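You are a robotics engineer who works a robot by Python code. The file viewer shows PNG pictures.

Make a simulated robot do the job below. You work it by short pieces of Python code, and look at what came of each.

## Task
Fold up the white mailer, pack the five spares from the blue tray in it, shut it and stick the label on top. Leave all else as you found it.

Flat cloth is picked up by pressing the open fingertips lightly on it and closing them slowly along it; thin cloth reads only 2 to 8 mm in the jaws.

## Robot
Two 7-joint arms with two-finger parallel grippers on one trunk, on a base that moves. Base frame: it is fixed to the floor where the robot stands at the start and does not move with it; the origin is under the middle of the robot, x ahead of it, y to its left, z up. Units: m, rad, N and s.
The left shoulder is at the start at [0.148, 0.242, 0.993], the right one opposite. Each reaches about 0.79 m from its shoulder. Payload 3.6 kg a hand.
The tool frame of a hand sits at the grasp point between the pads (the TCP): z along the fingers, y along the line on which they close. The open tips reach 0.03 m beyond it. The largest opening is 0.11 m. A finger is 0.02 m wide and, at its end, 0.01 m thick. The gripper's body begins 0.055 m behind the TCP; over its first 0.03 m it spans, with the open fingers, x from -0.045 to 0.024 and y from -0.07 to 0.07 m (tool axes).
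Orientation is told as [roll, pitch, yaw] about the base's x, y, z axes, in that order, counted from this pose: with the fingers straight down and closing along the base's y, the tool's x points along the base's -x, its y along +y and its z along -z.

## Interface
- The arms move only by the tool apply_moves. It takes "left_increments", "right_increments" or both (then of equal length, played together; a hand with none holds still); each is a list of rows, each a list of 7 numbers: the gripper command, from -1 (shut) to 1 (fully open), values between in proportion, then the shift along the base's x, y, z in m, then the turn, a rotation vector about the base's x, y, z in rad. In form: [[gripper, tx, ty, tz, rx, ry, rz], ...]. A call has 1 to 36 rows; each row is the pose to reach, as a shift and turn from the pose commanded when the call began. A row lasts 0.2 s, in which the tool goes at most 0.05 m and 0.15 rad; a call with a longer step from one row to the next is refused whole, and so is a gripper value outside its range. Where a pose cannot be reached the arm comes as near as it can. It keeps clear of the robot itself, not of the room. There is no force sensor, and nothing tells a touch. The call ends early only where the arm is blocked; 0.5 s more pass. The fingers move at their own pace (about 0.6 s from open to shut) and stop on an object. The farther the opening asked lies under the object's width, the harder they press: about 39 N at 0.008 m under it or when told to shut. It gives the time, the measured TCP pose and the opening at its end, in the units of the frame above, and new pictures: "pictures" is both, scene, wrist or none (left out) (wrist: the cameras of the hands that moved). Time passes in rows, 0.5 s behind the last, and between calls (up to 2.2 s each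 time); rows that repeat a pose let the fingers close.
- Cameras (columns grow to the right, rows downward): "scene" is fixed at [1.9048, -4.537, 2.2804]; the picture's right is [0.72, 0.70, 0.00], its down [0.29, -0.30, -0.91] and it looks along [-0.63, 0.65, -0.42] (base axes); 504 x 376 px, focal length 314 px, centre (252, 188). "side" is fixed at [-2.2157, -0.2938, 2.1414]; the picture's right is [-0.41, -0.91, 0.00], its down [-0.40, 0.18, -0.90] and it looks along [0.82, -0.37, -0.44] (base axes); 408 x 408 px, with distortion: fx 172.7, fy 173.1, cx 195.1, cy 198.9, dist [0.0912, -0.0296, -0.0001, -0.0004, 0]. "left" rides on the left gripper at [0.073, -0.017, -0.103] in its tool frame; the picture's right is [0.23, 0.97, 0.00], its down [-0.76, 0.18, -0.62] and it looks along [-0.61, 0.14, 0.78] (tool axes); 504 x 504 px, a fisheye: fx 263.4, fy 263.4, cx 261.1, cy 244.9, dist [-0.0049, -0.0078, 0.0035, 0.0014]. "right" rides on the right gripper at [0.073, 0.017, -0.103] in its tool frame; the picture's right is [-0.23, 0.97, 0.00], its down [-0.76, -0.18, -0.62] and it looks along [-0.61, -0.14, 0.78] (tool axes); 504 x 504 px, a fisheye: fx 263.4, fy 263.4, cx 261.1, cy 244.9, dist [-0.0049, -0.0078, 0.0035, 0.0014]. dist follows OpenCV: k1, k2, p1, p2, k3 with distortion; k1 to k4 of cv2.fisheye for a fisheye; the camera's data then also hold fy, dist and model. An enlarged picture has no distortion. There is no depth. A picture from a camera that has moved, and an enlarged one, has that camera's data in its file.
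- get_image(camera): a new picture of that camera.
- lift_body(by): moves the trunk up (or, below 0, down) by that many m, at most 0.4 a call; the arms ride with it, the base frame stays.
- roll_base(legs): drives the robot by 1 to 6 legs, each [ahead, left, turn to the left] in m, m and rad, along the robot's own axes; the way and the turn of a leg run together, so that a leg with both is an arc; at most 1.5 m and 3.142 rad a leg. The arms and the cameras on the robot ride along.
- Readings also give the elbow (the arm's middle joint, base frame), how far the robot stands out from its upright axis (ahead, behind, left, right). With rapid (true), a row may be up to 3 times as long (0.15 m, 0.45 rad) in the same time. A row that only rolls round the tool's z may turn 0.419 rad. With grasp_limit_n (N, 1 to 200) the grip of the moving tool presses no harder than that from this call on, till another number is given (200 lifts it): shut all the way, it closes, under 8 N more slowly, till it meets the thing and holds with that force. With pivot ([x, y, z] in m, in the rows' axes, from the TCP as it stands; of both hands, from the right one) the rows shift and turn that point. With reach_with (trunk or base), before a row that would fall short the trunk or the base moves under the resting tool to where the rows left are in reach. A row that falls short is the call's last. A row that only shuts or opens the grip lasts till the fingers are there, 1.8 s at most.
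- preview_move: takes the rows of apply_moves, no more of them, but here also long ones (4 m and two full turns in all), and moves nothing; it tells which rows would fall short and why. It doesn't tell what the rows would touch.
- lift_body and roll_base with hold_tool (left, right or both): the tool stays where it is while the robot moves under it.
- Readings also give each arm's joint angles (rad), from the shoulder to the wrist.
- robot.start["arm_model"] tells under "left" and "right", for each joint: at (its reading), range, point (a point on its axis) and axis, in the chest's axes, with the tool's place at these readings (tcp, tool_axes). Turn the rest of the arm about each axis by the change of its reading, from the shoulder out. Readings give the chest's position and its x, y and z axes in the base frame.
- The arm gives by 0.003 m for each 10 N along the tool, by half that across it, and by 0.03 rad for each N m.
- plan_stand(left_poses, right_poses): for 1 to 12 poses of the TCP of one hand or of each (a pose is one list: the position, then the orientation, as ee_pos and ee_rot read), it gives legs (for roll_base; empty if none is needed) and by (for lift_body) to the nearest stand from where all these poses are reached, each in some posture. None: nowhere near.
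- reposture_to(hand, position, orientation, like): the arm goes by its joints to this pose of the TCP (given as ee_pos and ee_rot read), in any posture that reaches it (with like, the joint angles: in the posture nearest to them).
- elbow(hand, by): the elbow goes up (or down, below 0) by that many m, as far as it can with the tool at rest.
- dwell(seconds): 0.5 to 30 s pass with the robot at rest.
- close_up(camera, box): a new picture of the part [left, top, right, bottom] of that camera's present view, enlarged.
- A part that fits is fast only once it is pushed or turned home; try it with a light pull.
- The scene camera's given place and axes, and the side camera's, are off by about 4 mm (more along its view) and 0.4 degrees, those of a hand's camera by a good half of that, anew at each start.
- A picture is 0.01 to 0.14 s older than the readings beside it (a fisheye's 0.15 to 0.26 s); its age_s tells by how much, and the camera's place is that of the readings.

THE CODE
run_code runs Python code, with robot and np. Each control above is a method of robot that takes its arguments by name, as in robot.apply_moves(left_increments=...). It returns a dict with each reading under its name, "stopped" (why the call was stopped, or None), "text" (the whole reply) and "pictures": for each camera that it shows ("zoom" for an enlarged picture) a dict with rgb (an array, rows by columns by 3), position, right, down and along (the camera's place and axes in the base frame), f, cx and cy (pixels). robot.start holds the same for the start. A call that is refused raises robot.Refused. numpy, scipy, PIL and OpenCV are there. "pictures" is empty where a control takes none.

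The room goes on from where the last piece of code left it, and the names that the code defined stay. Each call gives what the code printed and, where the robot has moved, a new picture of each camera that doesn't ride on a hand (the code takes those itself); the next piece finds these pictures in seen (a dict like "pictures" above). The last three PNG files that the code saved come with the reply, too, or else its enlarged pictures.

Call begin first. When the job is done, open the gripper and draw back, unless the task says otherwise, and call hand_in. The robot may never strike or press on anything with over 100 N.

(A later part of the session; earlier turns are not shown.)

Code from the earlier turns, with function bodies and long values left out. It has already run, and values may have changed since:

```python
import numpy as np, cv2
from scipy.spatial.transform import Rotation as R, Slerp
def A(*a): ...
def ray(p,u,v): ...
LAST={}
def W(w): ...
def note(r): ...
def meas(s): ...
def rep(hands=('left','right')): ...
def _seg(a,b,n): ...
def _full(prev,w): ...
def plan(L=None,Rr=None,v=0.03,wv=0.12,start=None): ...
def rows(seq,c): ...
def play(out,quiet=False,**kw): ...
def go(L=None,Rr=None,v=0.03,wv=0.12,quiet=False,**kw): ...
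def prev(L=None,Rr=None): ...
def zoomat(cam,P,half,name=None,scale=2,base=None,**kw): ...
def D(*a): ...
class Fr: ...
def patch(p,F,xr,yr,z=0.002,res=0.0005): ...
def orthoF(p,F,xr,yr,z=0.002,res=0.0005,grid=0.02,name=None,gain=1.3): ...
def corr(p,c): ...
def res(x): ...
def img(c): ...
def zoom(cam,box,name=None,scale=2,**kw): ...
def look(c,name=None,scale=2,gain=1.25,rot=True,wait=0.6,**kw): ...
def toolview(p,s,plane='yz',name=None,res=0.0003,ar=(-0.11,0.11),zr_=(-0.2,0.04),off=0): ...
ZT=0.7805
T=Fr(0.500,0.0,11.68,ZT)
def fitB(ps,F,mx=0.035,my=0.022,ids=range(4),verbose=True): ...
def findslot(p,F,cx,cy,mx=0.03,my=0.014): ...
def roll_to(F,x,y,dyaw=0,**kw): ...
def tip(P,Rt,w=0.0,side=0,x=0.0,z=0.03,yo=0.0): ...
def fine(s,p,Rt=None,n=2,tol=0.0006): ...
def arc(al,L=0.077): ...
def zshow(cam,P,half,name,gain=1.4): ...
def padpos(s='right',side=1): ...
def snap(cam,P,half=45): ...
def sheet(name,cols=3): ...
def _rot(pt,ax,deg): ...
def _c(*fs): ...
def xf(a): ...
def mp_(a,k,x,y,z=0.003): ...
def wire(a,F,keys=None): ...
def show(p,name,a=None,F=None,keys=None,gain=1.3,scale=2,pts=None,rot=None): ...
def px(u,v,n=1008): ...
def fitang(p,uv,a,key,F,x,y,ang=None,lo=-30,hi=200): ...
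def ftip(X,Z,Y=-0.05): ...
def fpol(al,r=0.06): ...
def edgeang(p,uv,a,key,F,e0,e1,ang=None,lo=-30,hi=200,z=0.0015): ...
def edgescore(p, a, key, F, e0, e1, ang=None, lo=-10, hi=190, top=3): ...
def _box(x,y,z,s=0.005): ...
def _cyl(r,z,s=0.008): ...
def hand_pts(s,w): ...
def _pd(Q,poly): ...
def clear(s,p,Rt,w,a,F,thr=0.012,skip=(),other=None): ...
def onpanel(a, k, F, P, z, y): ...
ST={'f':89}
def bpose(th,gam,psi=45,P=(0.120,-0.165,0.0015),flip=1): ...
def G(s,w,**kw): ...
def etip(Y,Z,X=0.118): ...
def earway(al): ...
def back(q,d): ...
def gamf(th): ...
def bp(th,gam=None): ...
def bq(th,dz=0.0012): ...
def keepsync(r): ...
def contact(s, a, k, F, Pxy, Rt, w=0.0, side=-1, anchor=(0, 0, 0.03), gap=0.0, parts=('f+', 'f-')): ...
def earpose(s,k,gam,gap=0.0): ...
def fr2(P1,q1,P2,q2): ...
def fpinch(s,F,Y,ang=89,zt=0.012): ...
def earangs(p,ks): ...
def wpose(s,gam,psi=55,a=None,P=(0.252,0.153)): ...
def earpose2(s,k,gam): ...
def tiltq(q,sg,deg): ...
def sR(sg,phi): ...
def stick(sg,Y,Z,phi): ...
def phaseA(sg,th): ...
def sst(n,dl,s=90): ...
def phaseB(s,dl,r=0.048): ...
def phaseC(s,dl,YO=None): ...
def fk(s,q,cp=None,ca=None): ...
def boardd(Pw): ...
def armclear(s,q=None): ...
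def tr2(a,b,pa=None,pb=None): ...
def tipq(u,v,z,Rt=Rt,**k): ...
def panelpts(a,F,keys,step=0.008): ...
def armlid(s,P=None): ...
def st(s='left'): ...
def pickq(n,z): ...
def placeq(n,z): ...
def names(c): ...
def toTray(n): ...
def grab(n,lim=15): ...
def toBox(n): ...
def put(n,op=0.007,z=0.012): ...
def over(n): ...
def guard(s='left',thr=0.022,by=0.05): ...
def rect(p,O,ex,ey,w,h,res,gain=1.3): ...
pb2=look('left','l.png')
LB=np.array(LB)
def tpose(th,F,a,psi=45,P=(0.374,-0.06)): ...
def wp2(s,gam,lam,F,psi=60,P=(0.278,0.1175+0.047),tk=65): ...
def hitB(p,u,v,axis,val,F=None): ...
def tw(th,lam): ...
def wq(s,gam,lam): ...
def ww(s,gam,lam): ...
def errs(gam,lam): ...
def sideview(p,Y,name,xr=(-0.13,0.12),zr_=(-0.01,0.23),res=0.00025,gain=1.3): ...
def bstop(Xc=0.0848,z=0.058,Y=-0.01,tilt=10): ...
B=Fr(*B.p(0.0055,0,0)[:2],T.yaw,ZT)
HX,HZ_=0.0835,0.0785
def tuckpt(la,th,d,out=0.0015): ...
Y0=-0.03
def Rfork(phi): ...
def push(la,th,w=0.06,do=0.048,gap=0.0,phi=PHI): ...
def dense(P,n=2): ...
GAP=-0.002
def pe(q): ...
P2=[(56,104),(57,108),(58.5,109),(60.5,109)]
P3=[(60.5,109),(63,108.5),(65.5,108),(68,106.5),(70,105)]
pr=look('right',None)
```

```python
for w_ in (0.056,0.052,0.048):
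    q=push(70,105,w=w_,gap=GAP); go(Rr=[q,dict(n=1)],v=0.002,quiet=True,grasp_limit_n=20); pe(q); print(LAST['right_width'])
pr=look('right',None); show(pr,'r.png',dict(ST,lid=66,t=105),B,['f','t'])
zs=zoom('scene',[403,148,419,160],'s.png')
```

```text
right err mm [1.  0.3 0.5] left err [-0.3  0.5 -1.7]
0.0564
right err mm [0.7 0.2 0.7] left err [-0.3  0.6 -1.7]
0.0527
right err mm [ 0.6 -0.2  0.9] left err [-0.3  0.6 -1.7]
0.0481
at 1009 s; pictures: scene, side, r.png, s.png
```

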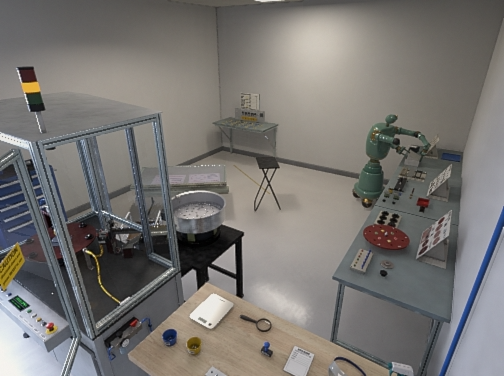

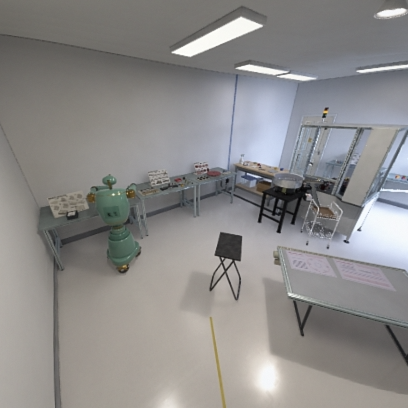

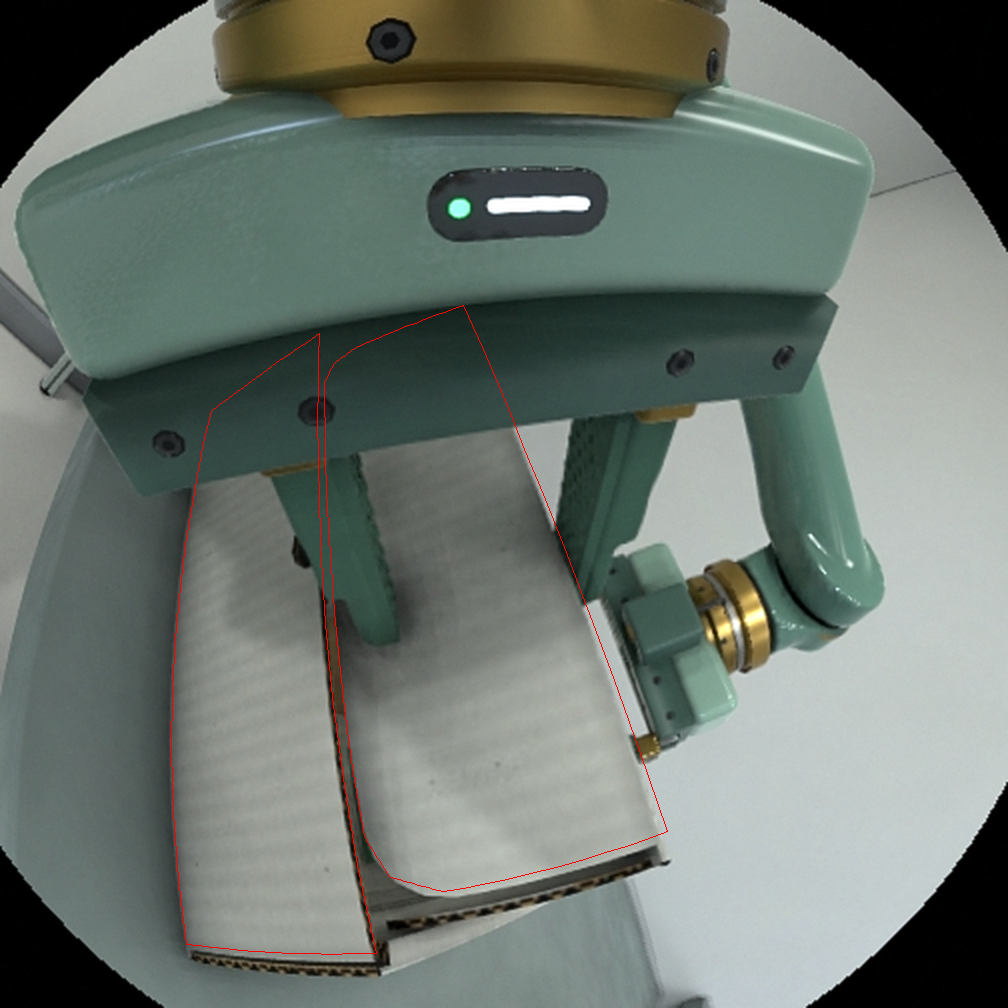

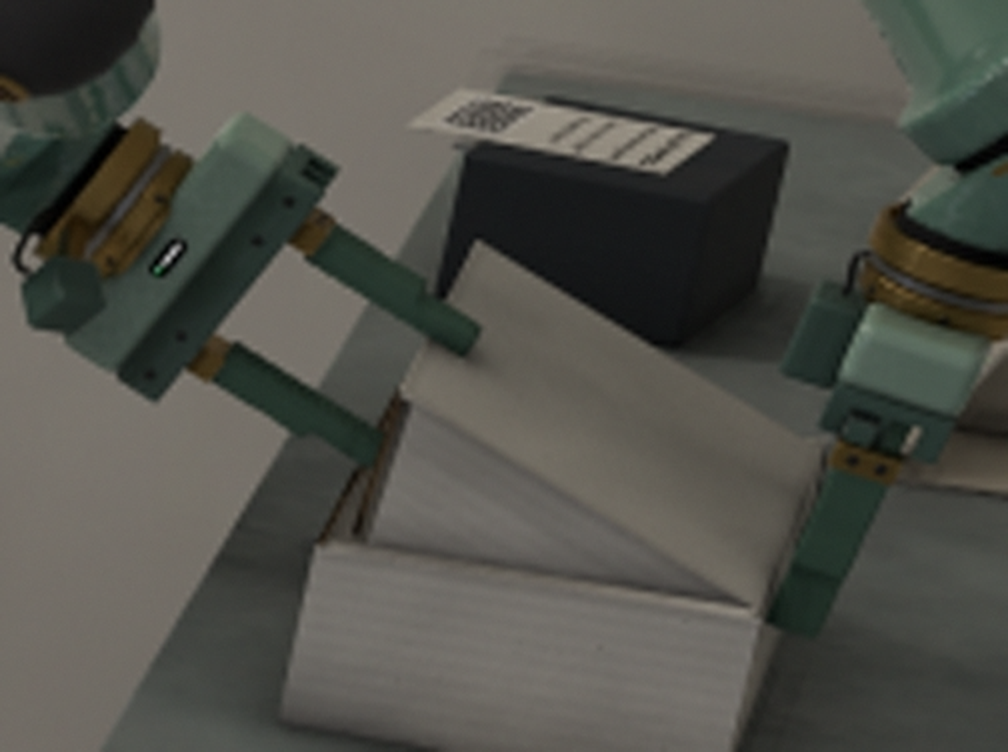

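```python
for w_ in (0.044,0.040,0.036):
    q=push(70,104.5,w=w_,gap=GAP); go(Rr=[q,dict(n=1)],v=0.002,quiet=True); pe(q); print(LAST['right_width'])
U=B.inv(q['p']+q['R'].apply([0,-0.018,0.03])); print(U)
dv=np.array([HX-U[0],U[2]-HZ_]); sU=np.linalg.norm(dv); laU=np.degrees(np.arctan2(dv[0],dv[1]))+np.degrees(0.0015/sU); print(sU,laU)
def press(la,phi,w):
    a1=np.radians(la); c=np.array([HX-sU*np.sin(a1)+0.0015*np.cos(a1),HZ_+sU*np.cos(a1)+0.0015*np.sin(a1)]); Rk=Rfork(phi)
    return dict(p=B.p(c[0],Y0,c[1])-Rk.apply([0,-w/2,0.03]),R=Rk,w=w)
print(B.inv(press(laU,25,0.036)['p']),B.inv(q['p']))
pr=look('right','r0.png')
go(Rr=[press(laU+0.05*(f_-25),f_,0.036) for f_ in (30,35,40,45,50)],wv=0.05,quiet=True); pe(press(laU+1.25,50,0.036)); st('right')
pr=look('right',None); show(pr,'r.png',dict(ST,lid=laU+2,t=101),B,['f','t'])
zs=zoom('scene',[403,148,419,160],'s.png')
```

```text
right err mm [2.1 0.8 1.2] left err [-0.3  0.5 -1.7]
0.0447
right err mm [ 0.5 -0.5 -0.2] left err [-0.3  0.5 -1.7]
0.0403
right err mm [ 0.9  0.1 -0.5] left err [-0.3  0.3 -1.8]
0.0372
[-0.0566 -0.03    0.1292]
0.14898940724283768 70.69888039390506
[-0.0914 -0.03    0.1255] [-0.0914 -0.03    0.1255]
right err mm [ 1.  -0.   0.4] left err [-0.3  0.6 -1.8]
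   board 0.476 lid 0.063 elb [-0.085 -0.47   0.389] tcp [ 0.051 -0.2    0.138] q [ 1.96  0.2  -1.94  2.22  1.26 -1.58  0.76]
at 1016 s; pictures: scene, side, r0.png, r.png, s.png
```

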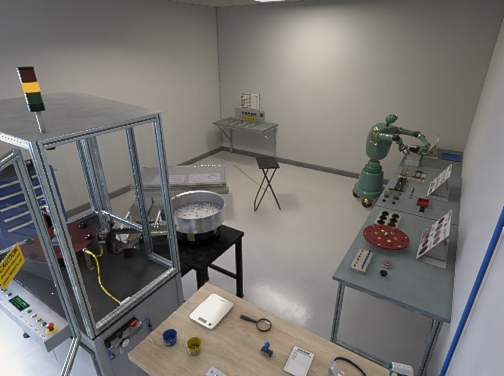

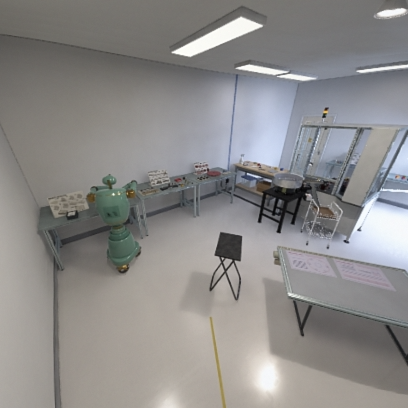

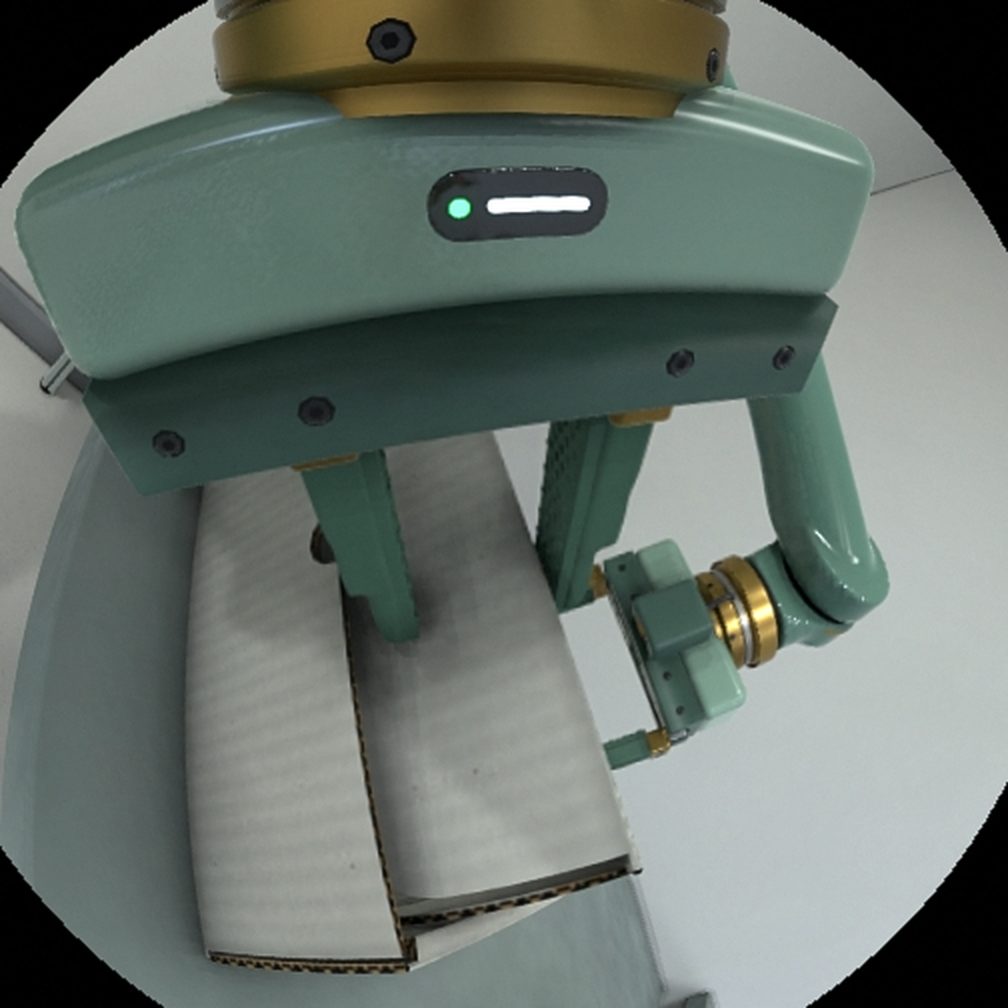

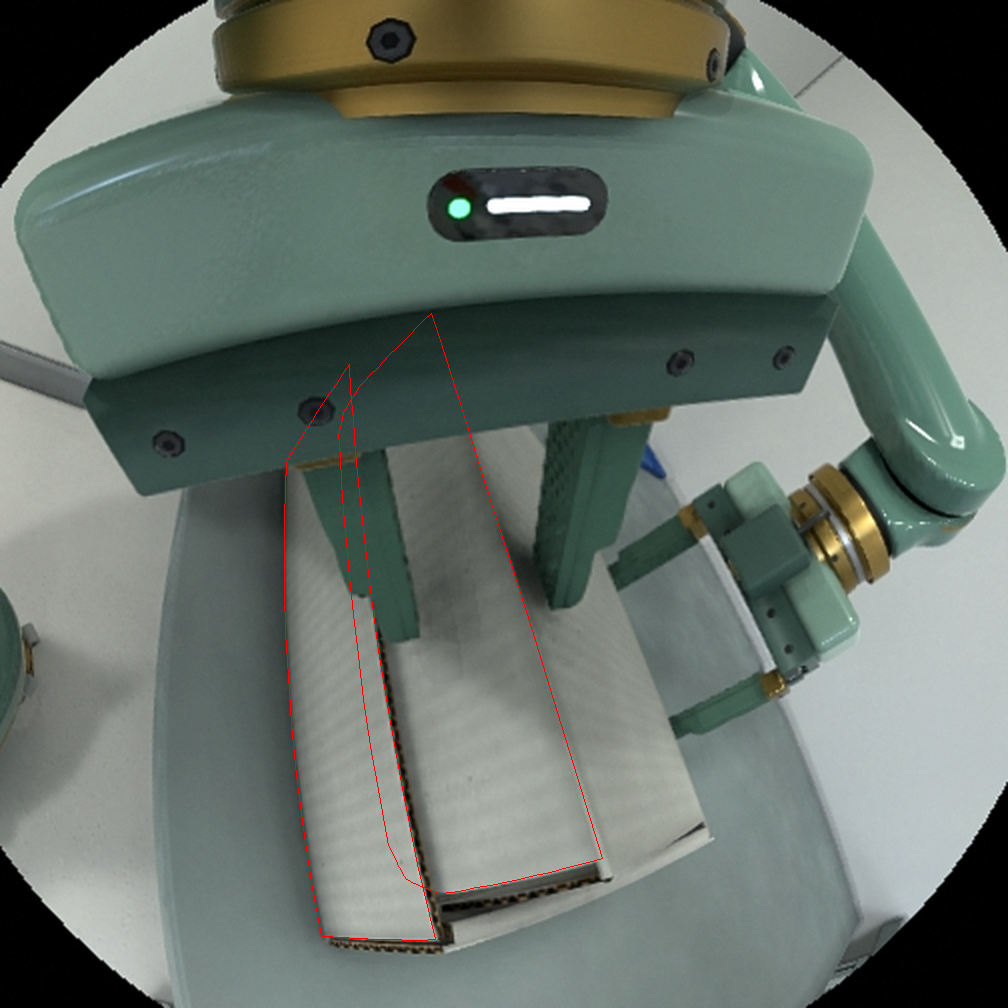

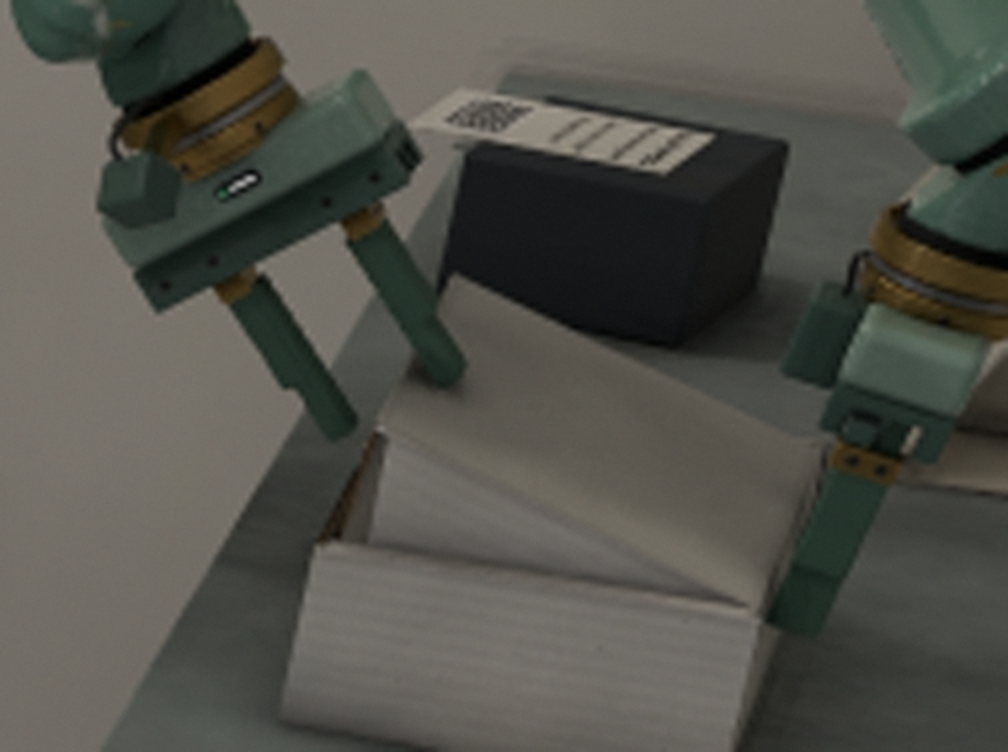

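```python
go(Rr=[press(l_,f_,0.036) for l_,f_ in ((73,55),(74.5,60),(76,65),(78,65),(80,65))],v=0.004,wv=0.05,quiet=True); pe(press(80,65,0.036)); st('right')
go(Rr=[press(l_,65,0.036) for l_ in (82,84,86)],v=0.003,quiet=True); pe(press(86,65,0.036))
pr=look('right',None); show(pr,'r.png',dict(ST,lid=87,t=93),B,['f','lid'])
zs=zoom('scene',[403,148,419,160],'s.png')
```

```text
right err mm [ 2.3 -0.2  0.1] left err [-0.3  0.3 -1.8]
   board 0.462 lid 0.041 elb [-0.085 -0.472  0.391] tcp [ 0.051 -0.2    0.126] q [ 1.96  0.2  -1.89  2.08  1.55 -1.46  0.49]
right err mm [ 2.4 -0.  -0.1] left err [-0.3  0.5 -1.7]
at 1022 s; pictures: scene, side, r.png, s.png
```

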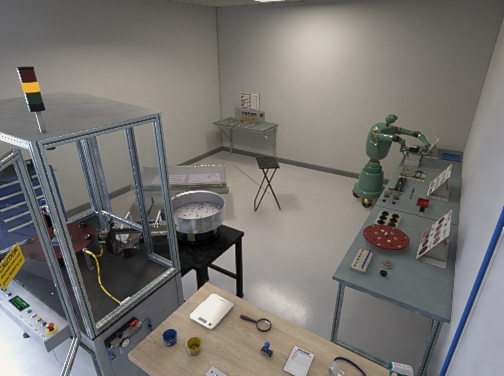

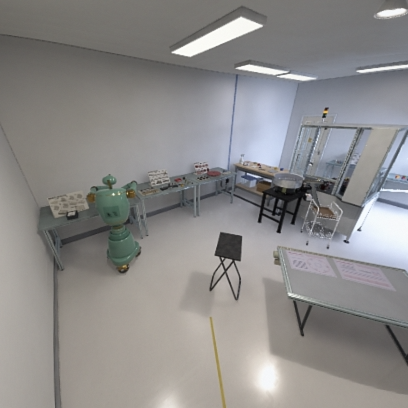

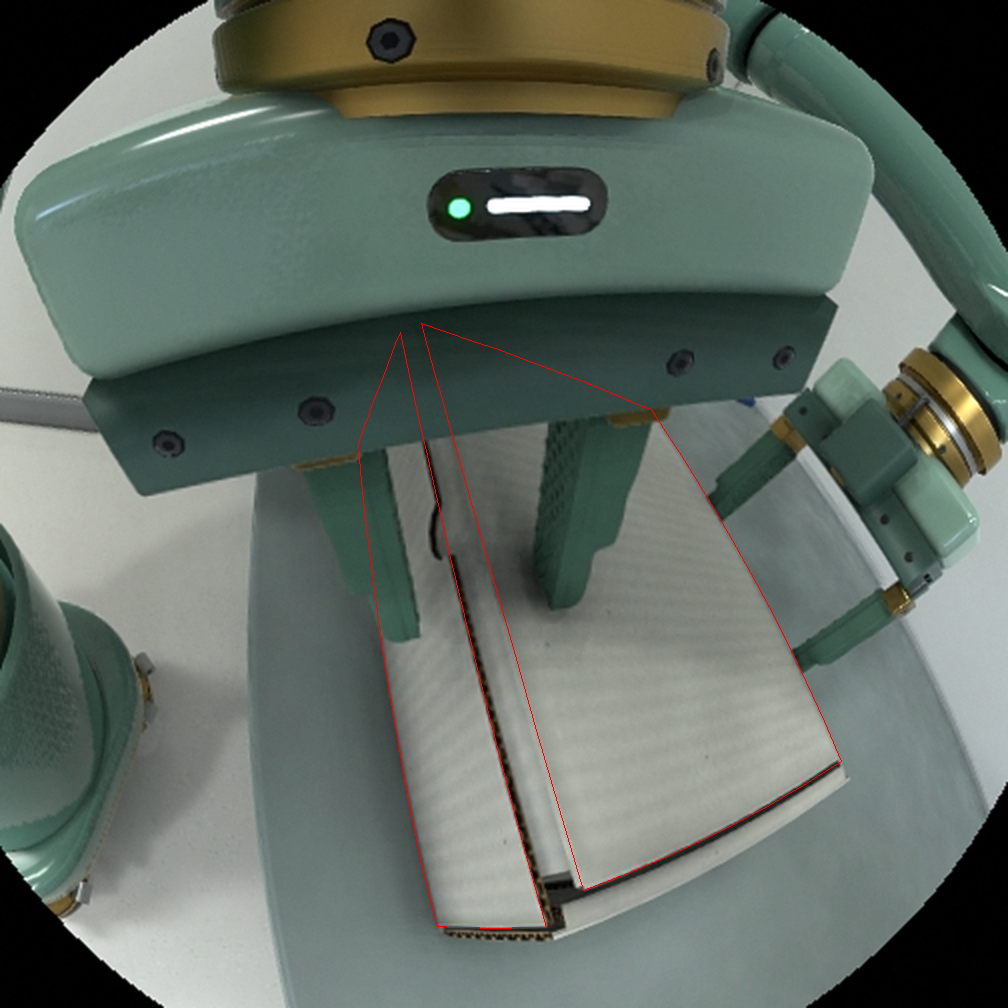

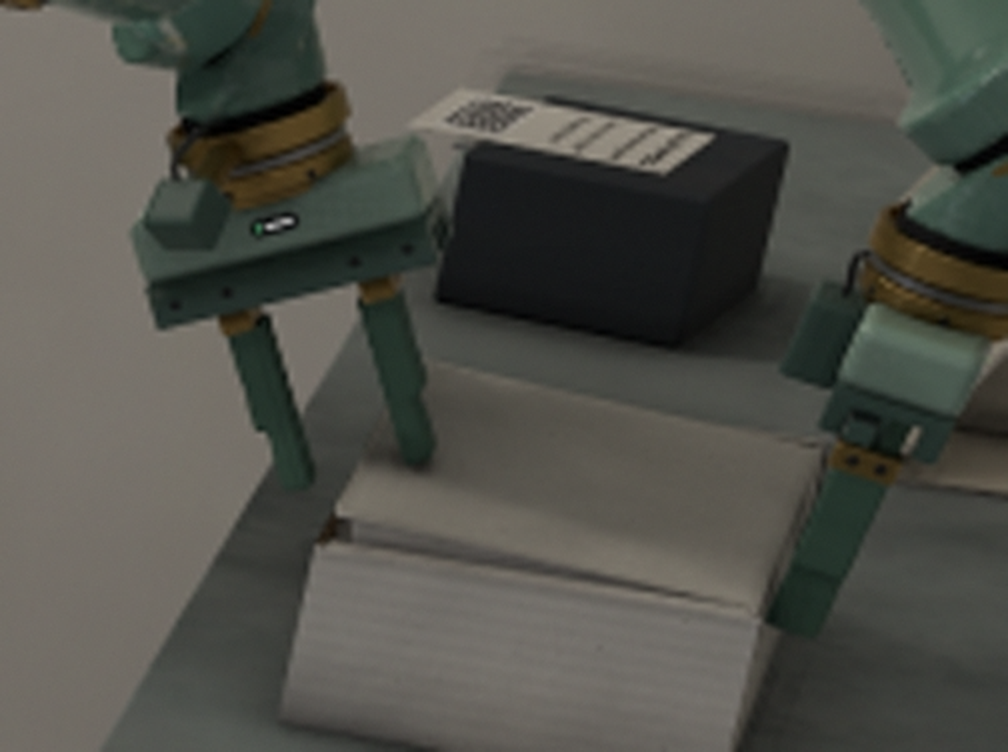

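```python
for l_ in (88,89.3,90.3,91.2):
    go(Rr=[press(l_,65,0.036)],v=0.002,quiet=True); pe(press(l_,65,0.036))
    e=(B.inv(meas('right')[0])-B.inv(press(l_,65,0.036)['p']))[2]
    if e>0.002: break
pr0=look('right','r0.png')
go(Rr=[dict(d=A(0,0,0.008))],v=0.002,quiet=True)
go(Rr=[dict(d=A(0,0,0.035))],v=0.01,quiet=True)
note(robot.dwell(seconds=2))
pr=look('right',None); show(pr,'r.png',dict(ST,lid=91,t=90),B,['f','lid'])
zs=zoom('scene',[403,148,419,160],'s.png')
```

```text
right err mm [ 0.6 -0.7 -0.2] left err [-0.3  0.6 -1.8]
right err mm [ 2.5 -3.  -0.4] left err [-0.4  0.4 -1.7]
right err mm [ 2.  -0.7  0.3] left err [-0.4  0.4 -1.8]
right err mm [ 0.5 -0.4  0.7] left err [-0.4  0.4 -1.8]
at 1032 s; pictures: scene, side, r0.png, r.png, s.png
```

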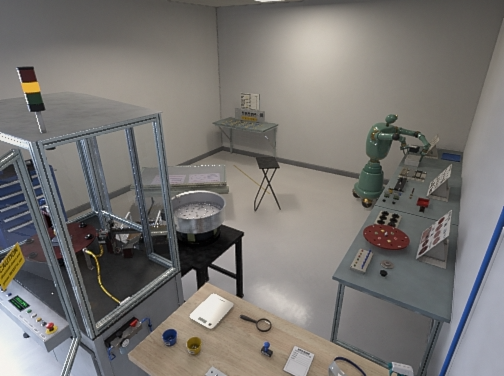

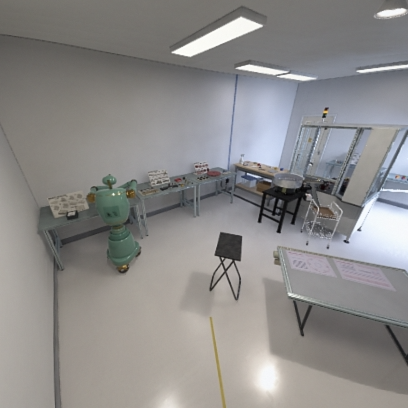

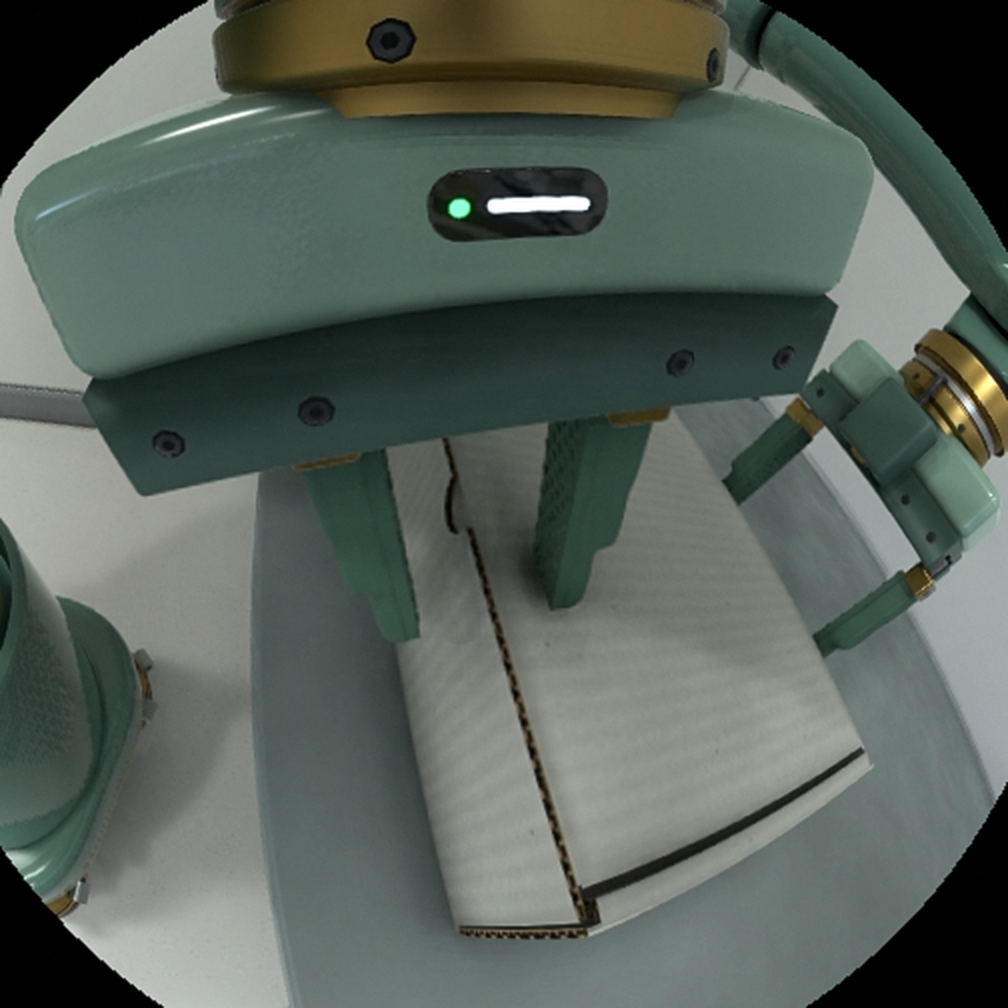

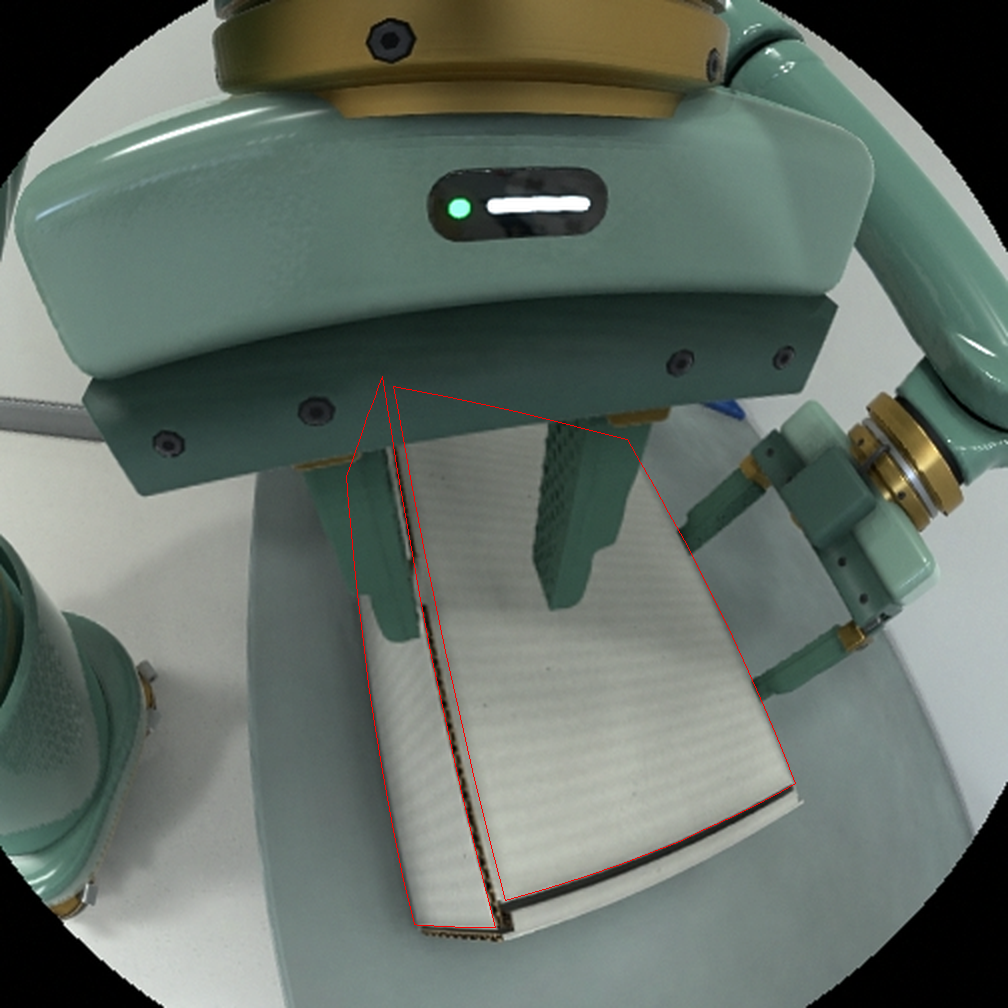

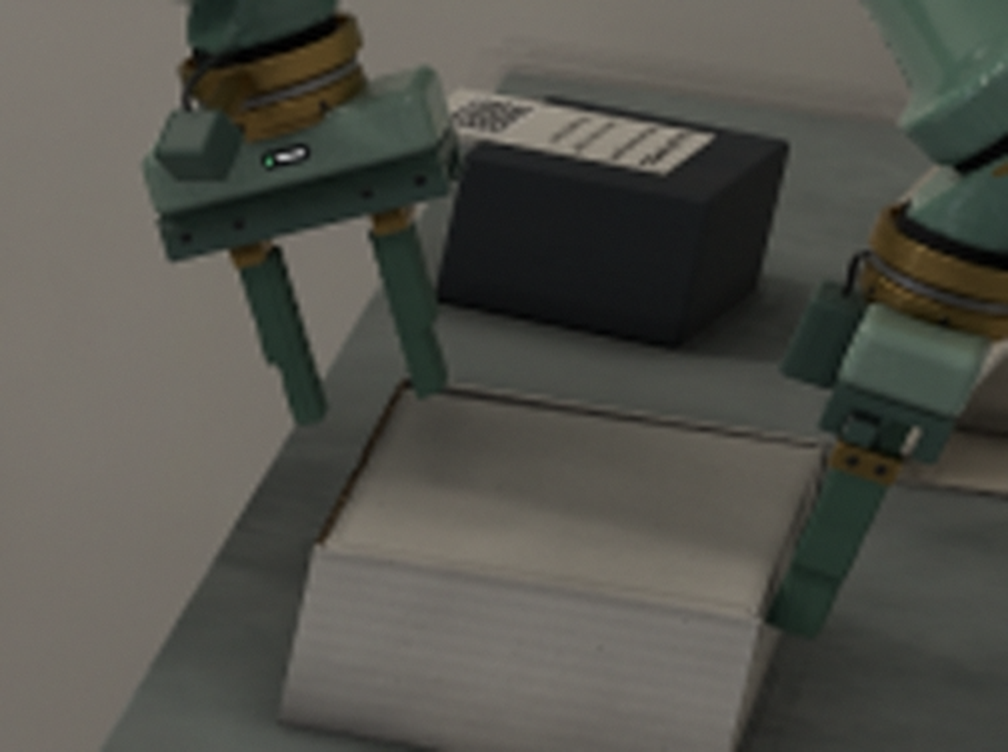

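```python
ST.update(lid=91,t=90); LP=panelpts(ST,B,['lid'],0.012)
go(L=[bstop(0.097,0.06)],Rr=[dict(d=B.v(0.01,-0.03,0.02))],v=0.004,quiet=True,grasp_limit_n=200)
go(L=[bstop(0.10,0.15)],Rr=[dict(p=B.p(-0.03,-0.22,0.20),R=B.D(0,-20,60))],v=0.025,quiet=True)
go(L=[dict(p=B.p(0.08,0.06,0.22),R=B.D(0,0,-110)),dict(p=B.p(0.05,0.02,0.21),R=B.D(0,0,0),w=0.11)],wv=0.14); st(); st('right')
ptop=look('left','l.png')
orthoF(ptop,B,(-0.11,0.11),(-0.15,0.15),z=0.079,res=0.0003,grid=0.02,name='o.png')
```

```text
left p [ 0.7184 -0.1102  0.9886] rpy [-0.2 -0.2 11.7] w 0.1081 err mm [ 1.5 -1.9 -1.9] deg [-0.2 -0.2  0. ] q [ 2.27  0.38 -2.1   1.54  2.5  -1.53  1.77] elb [0.57 0.13 1.25]
   board 0.304 lid 0.221 elb [0.095 0.116 0.468] tcp [ 0.192 -0.152  0.208] q [ 2.27  0.38 -2.1   1.54  2.5  -1.53  1.77]
   board 0.636 lid 0.242 elb [-0.178 -0.584  0.383] tcp [ 0.111 -0.392  0.198] q [ 1.98  0.68 -1.73  1.64  2.3  -1.44 -0.08]
at 1043 s; pictures: scene, side, l.png, o.png
```

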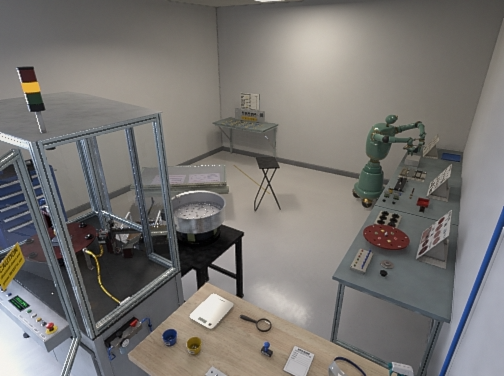

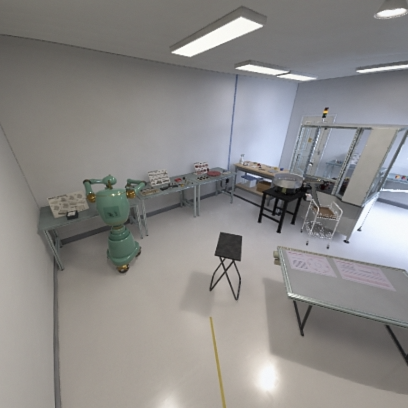

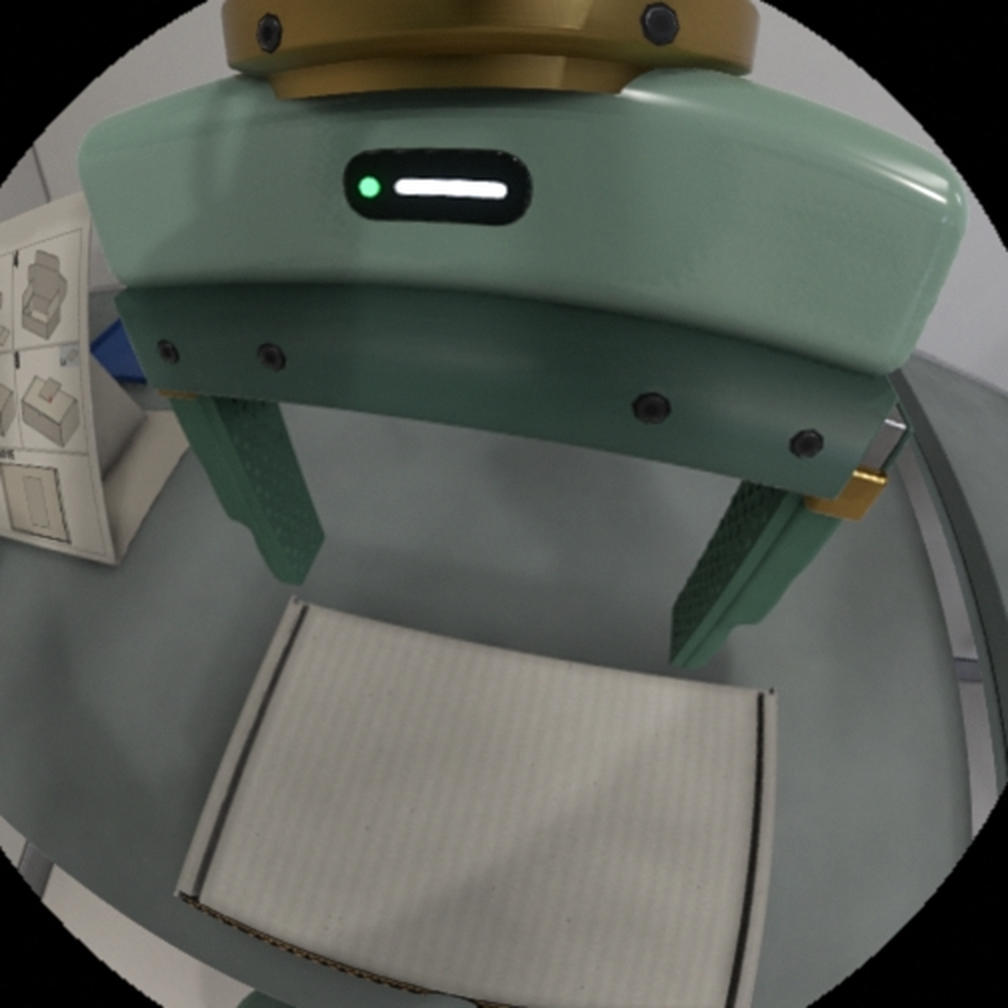

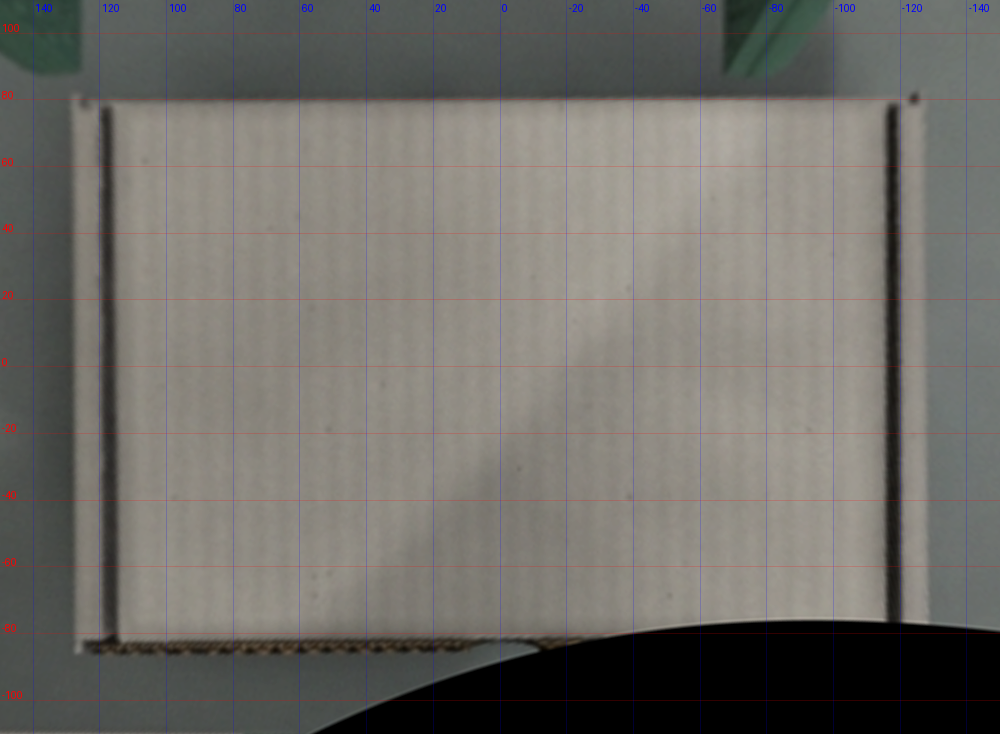

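```python
B=Fr(*B.p(-0.002,0,0)[:2],T.yaw+0.3,ZT)
r=roll_to(T,-0.55,0.05,dyaw=0); st(); st('right')
go(Rr=[dict(p=T.p(-0.12,-0.25,0.22),R=T.D(0,0,45),w=0.0)],quiet=True)
LBt=np.array([T.inv(x) for x in LB]); fe=(LBt[2]+LBt[3])/2; far=(LBt[0]+LBt[1])/2
lyaw=np.degrees(np.arctan2(*(far-fe)[[1,0]])); print(fe,far,lyaw)
LF=Fr(*T.p(fe[0],fe[1],0)[:2],T.yaw+lyaw,ZT)   # origin at the free end, X along the label
def Rh(F,phi=0):
    f=np.radians(phi); zz=F.v(np.cos(f),0,-np.sin(f)); xx=F.v(0,1,0)
    return R.from_matrix(np.column_stack([xx,np.cross(zz,xx),zz]))
def lq(F,X,Y,z,phi=0,**k): Rk=Rh(F,phi); return dict(p=F.p(X,Y,z)-Rk.apply([0,0,0.03]),R=Rk,**k)
wl=[dict(p=T.p(0.0,0.30,0.21),R=T.D(0,0,-60),w=0.05),lq(LF,-0.02,0,0.16,45),lq(LF,-0.04,0,0.10,10),lq(LF,-0.035,0,0.081,0)]
t_=prev(L=wl+[lq(LF,0.018,0,0.081)])['text']
if t_.startswith('every'):
    for x in wl: go(L=[x],quiet=True); st()
    pl=look('left','l.png')
    zl=zshow('left',LF.p(0.03,0,0.08),70,'zl.png')
```

```text
robot [-0.5447  0.0508] -0.2 T [-0.5447  0.0508] None chest [0.0285, -0.0491, 1.1244]
   board 0.329 lid 0.305 elb [-0.179  0.379  0.468] tcp [0.001 0.164 0.209] q [ 2.27  0.38 -2.1   1.53  2.5  -1.53  1.77]
   board 0.439 lid 0.211 elb [-0.198 -0.369  0.384] tcp [ 0.008 -0.09   0.199] q [ 1.98  0.68 -1.73  1.64  2.3  -1.44 -0.08]
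[0.0081 0.3994 0.0816] [0.1176 0.3819 0.076 ] -9.076575437664918
every row is in reach
   board 0.318 lid 0.403 elb [-0.221  0.488  0.404] tcp [0.    0.302 0.211] q [ 2.08  0.79 -1.8   1.62  2.37 -1.88  0.37]
   board 0.387 lid 0.503 elb [-0.399  0.596  0.335] tcp [-0.032  0.407  0.181] q [ 1.76  1.49 -1.63  2.22  1.27 -1.03 -0.51]
   board 0.381 lid 0.505 elb [-0.411  0.601  0.314] tcp [-0.06   0.411  0.105] q [ 1.37  1.52 -1.94  2.2  -0.72 -0.89  0.92]
   board 0.365 lid 0.499 elb [-0.378  0.589  0.288] tcp [-0.056  0.41   0.083] q [ 1.36  1.36 -2.1   2.04 -0.89 -1.22  1.24]
at 1057 s; pictures: scene, side, l.png, zl.png
```

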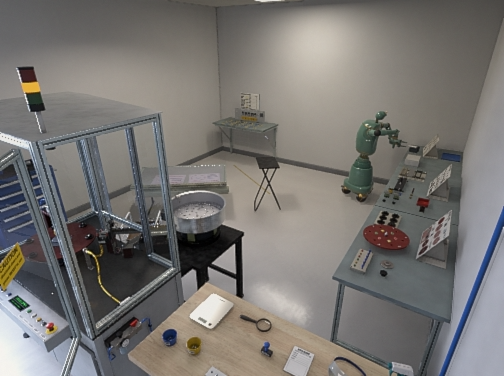

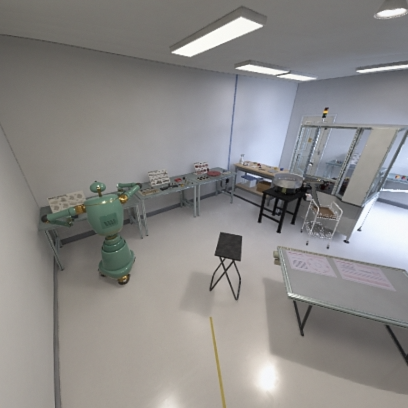

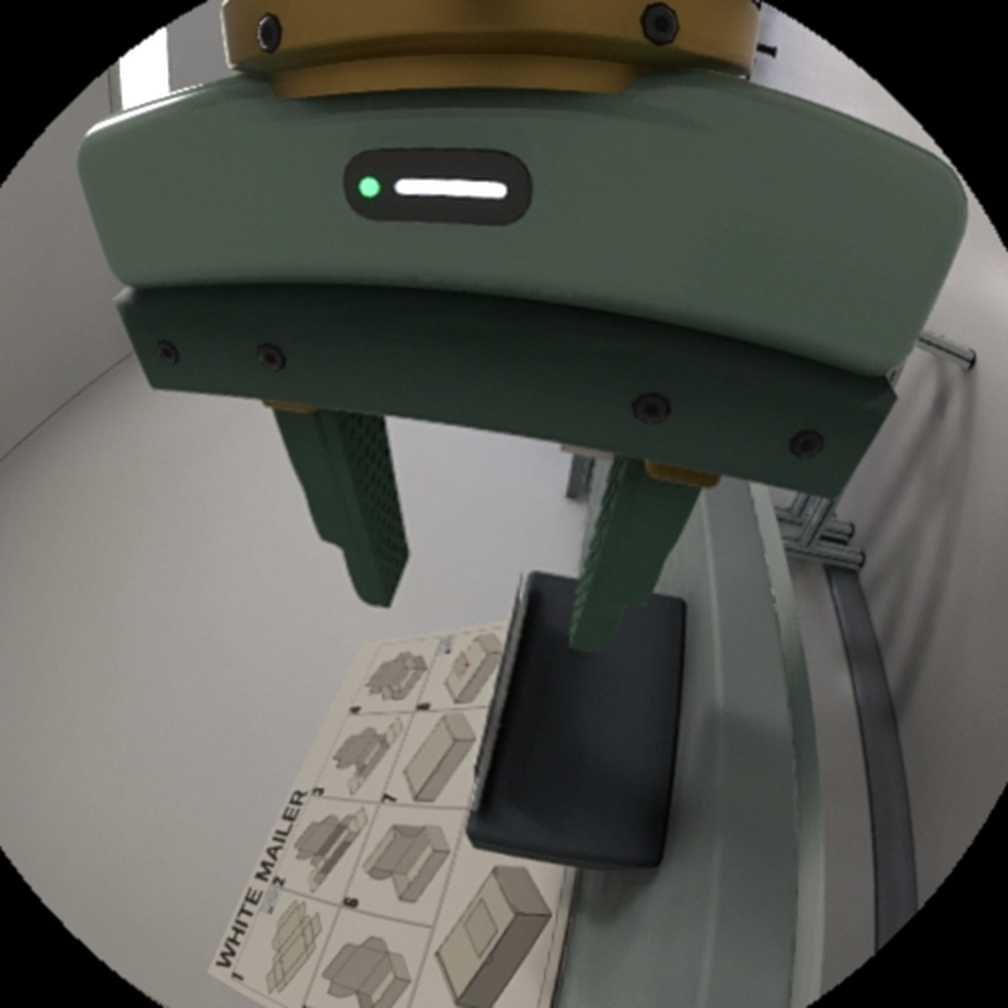

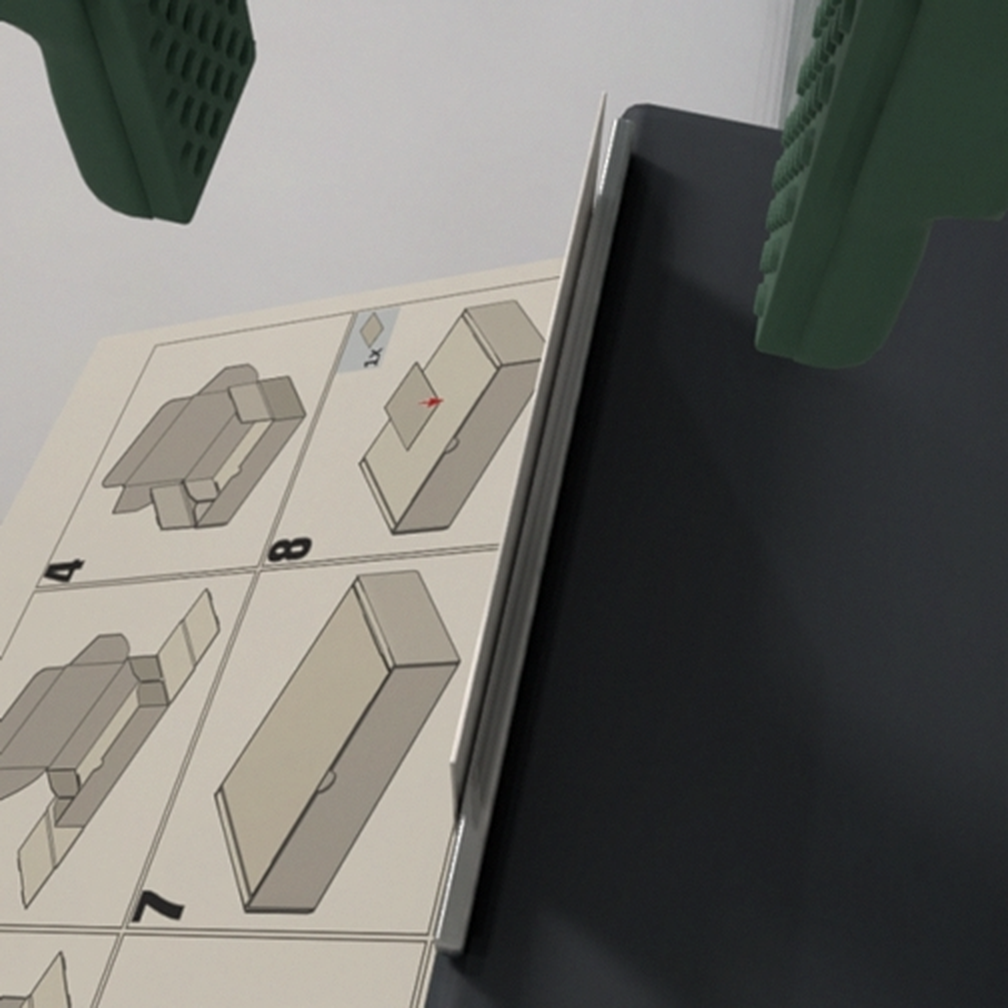

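```python
print('cam',LF.inv(pl['position']))
def hz(p,u,v,axis,val,F):
    n=p['rgb'].shape[0]; uu,vv=(1008-1-u+0.5)*n/1008-0.5,(1008-1-v+0.5)*n/1008-0.5
    d=np.array(ray(p,uu,vv)); d=d[-1] if d.ndim>1 else d
    o=F.inv(p['position']); dd=F.inv(np.array(p['position'])+d)-o
    return (o+dd*(val-o[axis])/dd[axis]).round(4)
print(zl['rgb'].shape)
print('label free corners',hz(zl,451,762,1,0.0375,LF),hz(zl,604,92,1,-0.0375,LF),hz(zl,451,762,0,0,LF),hz(zl,604,92,0,0,LF))
for u,v in ((253,848),(443,952),(244,830),(468,942)): print(hitB(pb2,u,v,2,0.078,LF))
for X in (0.025,0.03,0.035): print(X,hz(zl,440,945,0,X,LF),hz(zl,462,950,0,X,LF),hz(zl,616,120,0,X,LF))
orthoF(pb2,LF,(-0.02,0.15),(-0.08,0.08),z=0.080,res=0.0002,grid=0.01,name='o.png')
```

```text
cam [-0.1653  0.0739  0.0644]
(504, 504, 3)
label free corners [0.0226 0.0375 0.077 ] [ 0.005  -0.0375  0.0756] [0.     0.0419 0.0755] [ 0.     -0.0342  0.0752]
[0.0259 0.0487 0.078 ]
[ 0.0226 -0.0486  0.078 ]
[0.0313 0.057  0.078 ]
[ 0.0314 -0.0564  0.078 ]
0.025 [0.025  0.0536 0.0742] [0.025  0.0535 0.0719] [ 0.025  -0.0464  0.0744]
0.03 [0.03   0.053  0.0744] [0.03   0.0529 0.0721] [ 0.03   -0.0496  0.0747]
0.035 [0.035  0.0525 0.0747] [0.035  0.0524 0.0723] [ 0.035  -0.0528  0.0749]
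at 1057 s; pictures: o.png
```

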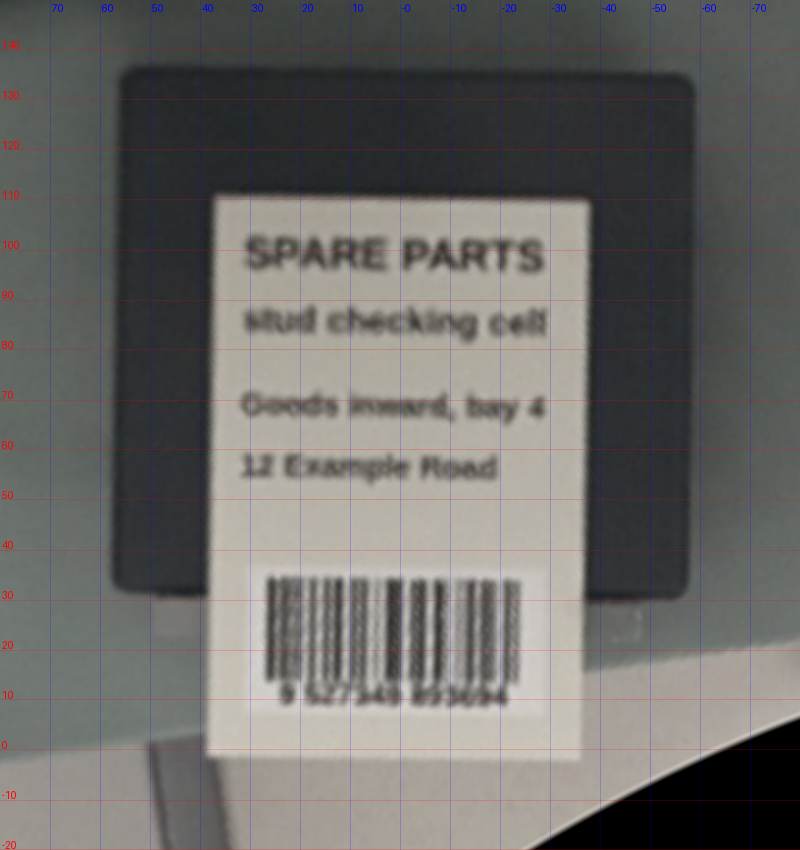

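```python
LF=Fr(*LF.p(-0.002,0.002,0)[:2],LF.yaw-0.6,ZT); ZL=0.0755
go(L=[lq(LF,-0.012,0,ZL,w=0.03)],v=0.01,quiet=True)
qg=lq(LF,0.0155,0,ZL); go(L=[qg],v=0.005); fine('left',qg['p'])
zl=zshow('left',LF.p(0.015,0,0.076),60,'zl0.png')
go(L=[dict(g=-1,n=5)])
go(L=[dict(d=LF.v(-0.002,0,0.003))],v=0.0015); 
note(robot.dwell(seconds=0.6)); rep()
zl=zshow('left',LF.p(0.015,0,0.076),60,'zl.png')
```

```text
left p [0.409  0.3948 0.8557] rpy [ 89.8   0.1 -87.8] w 0.0304 err mm [-1.5  0.6 -0.3] deg [0.1 0.2 0.2] q [ 1.38  1.26 -2.04  1.91 -0.85 -1.14  1.25] elb [0.04 0.5  1.06]
left fine err mm [ 2.5 -0.2  0.7] offset [ 2.9 -0.9 -0.4]
left p [0.4131 0.3937 0.8568] rpy [ 89.8  -0.1 -87.8] w 0.0 err mm [-0.2  0.4  1.2] deg [-0.1  0.2  0.2] q [ 1.37  1.25 -2.04  1.9  -0.84 -1.14  1.25] elb [0.05 0.5  1.06]
left p [0.4105 0.3947 0.8582] rpy [ 89.8  -0.1 -87.8] w 0.0 err mm [-0.8  1.4 -0.4] deg [-0.1  0.2  0.2] q [ 1.38  1.26 -2.04  1.91 -0.85 -1.14  1.24] elb [0.05 0.5  1.06]
left p [0.4106 0.3947 0.8582] rpy [ 89.8  -0.1 -87.8] w 0.0 err mm [-0.7  1.4 -0.4] deg [-0.1  0.2  0.2] q [ 1.38  1.26 -2.04  1.91 -0.85 -1.14  1.24] elb [0.05 0.5  1.06]
right p [ 0.4324 -0.2671  1.0006] rpy [ 0.1 -0.2 56.8] w 0.0002 err mm [-0.7  2.   0.1] deg [0.2 0.  0.2] q [ 2.39  1.11 -2.05  2.12  2.4  -1.81  0.71] elb [ 0.29 -0.52  1.2 ]
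at 1065 s; pictures: scene, side, zl0.png, zl.png
```

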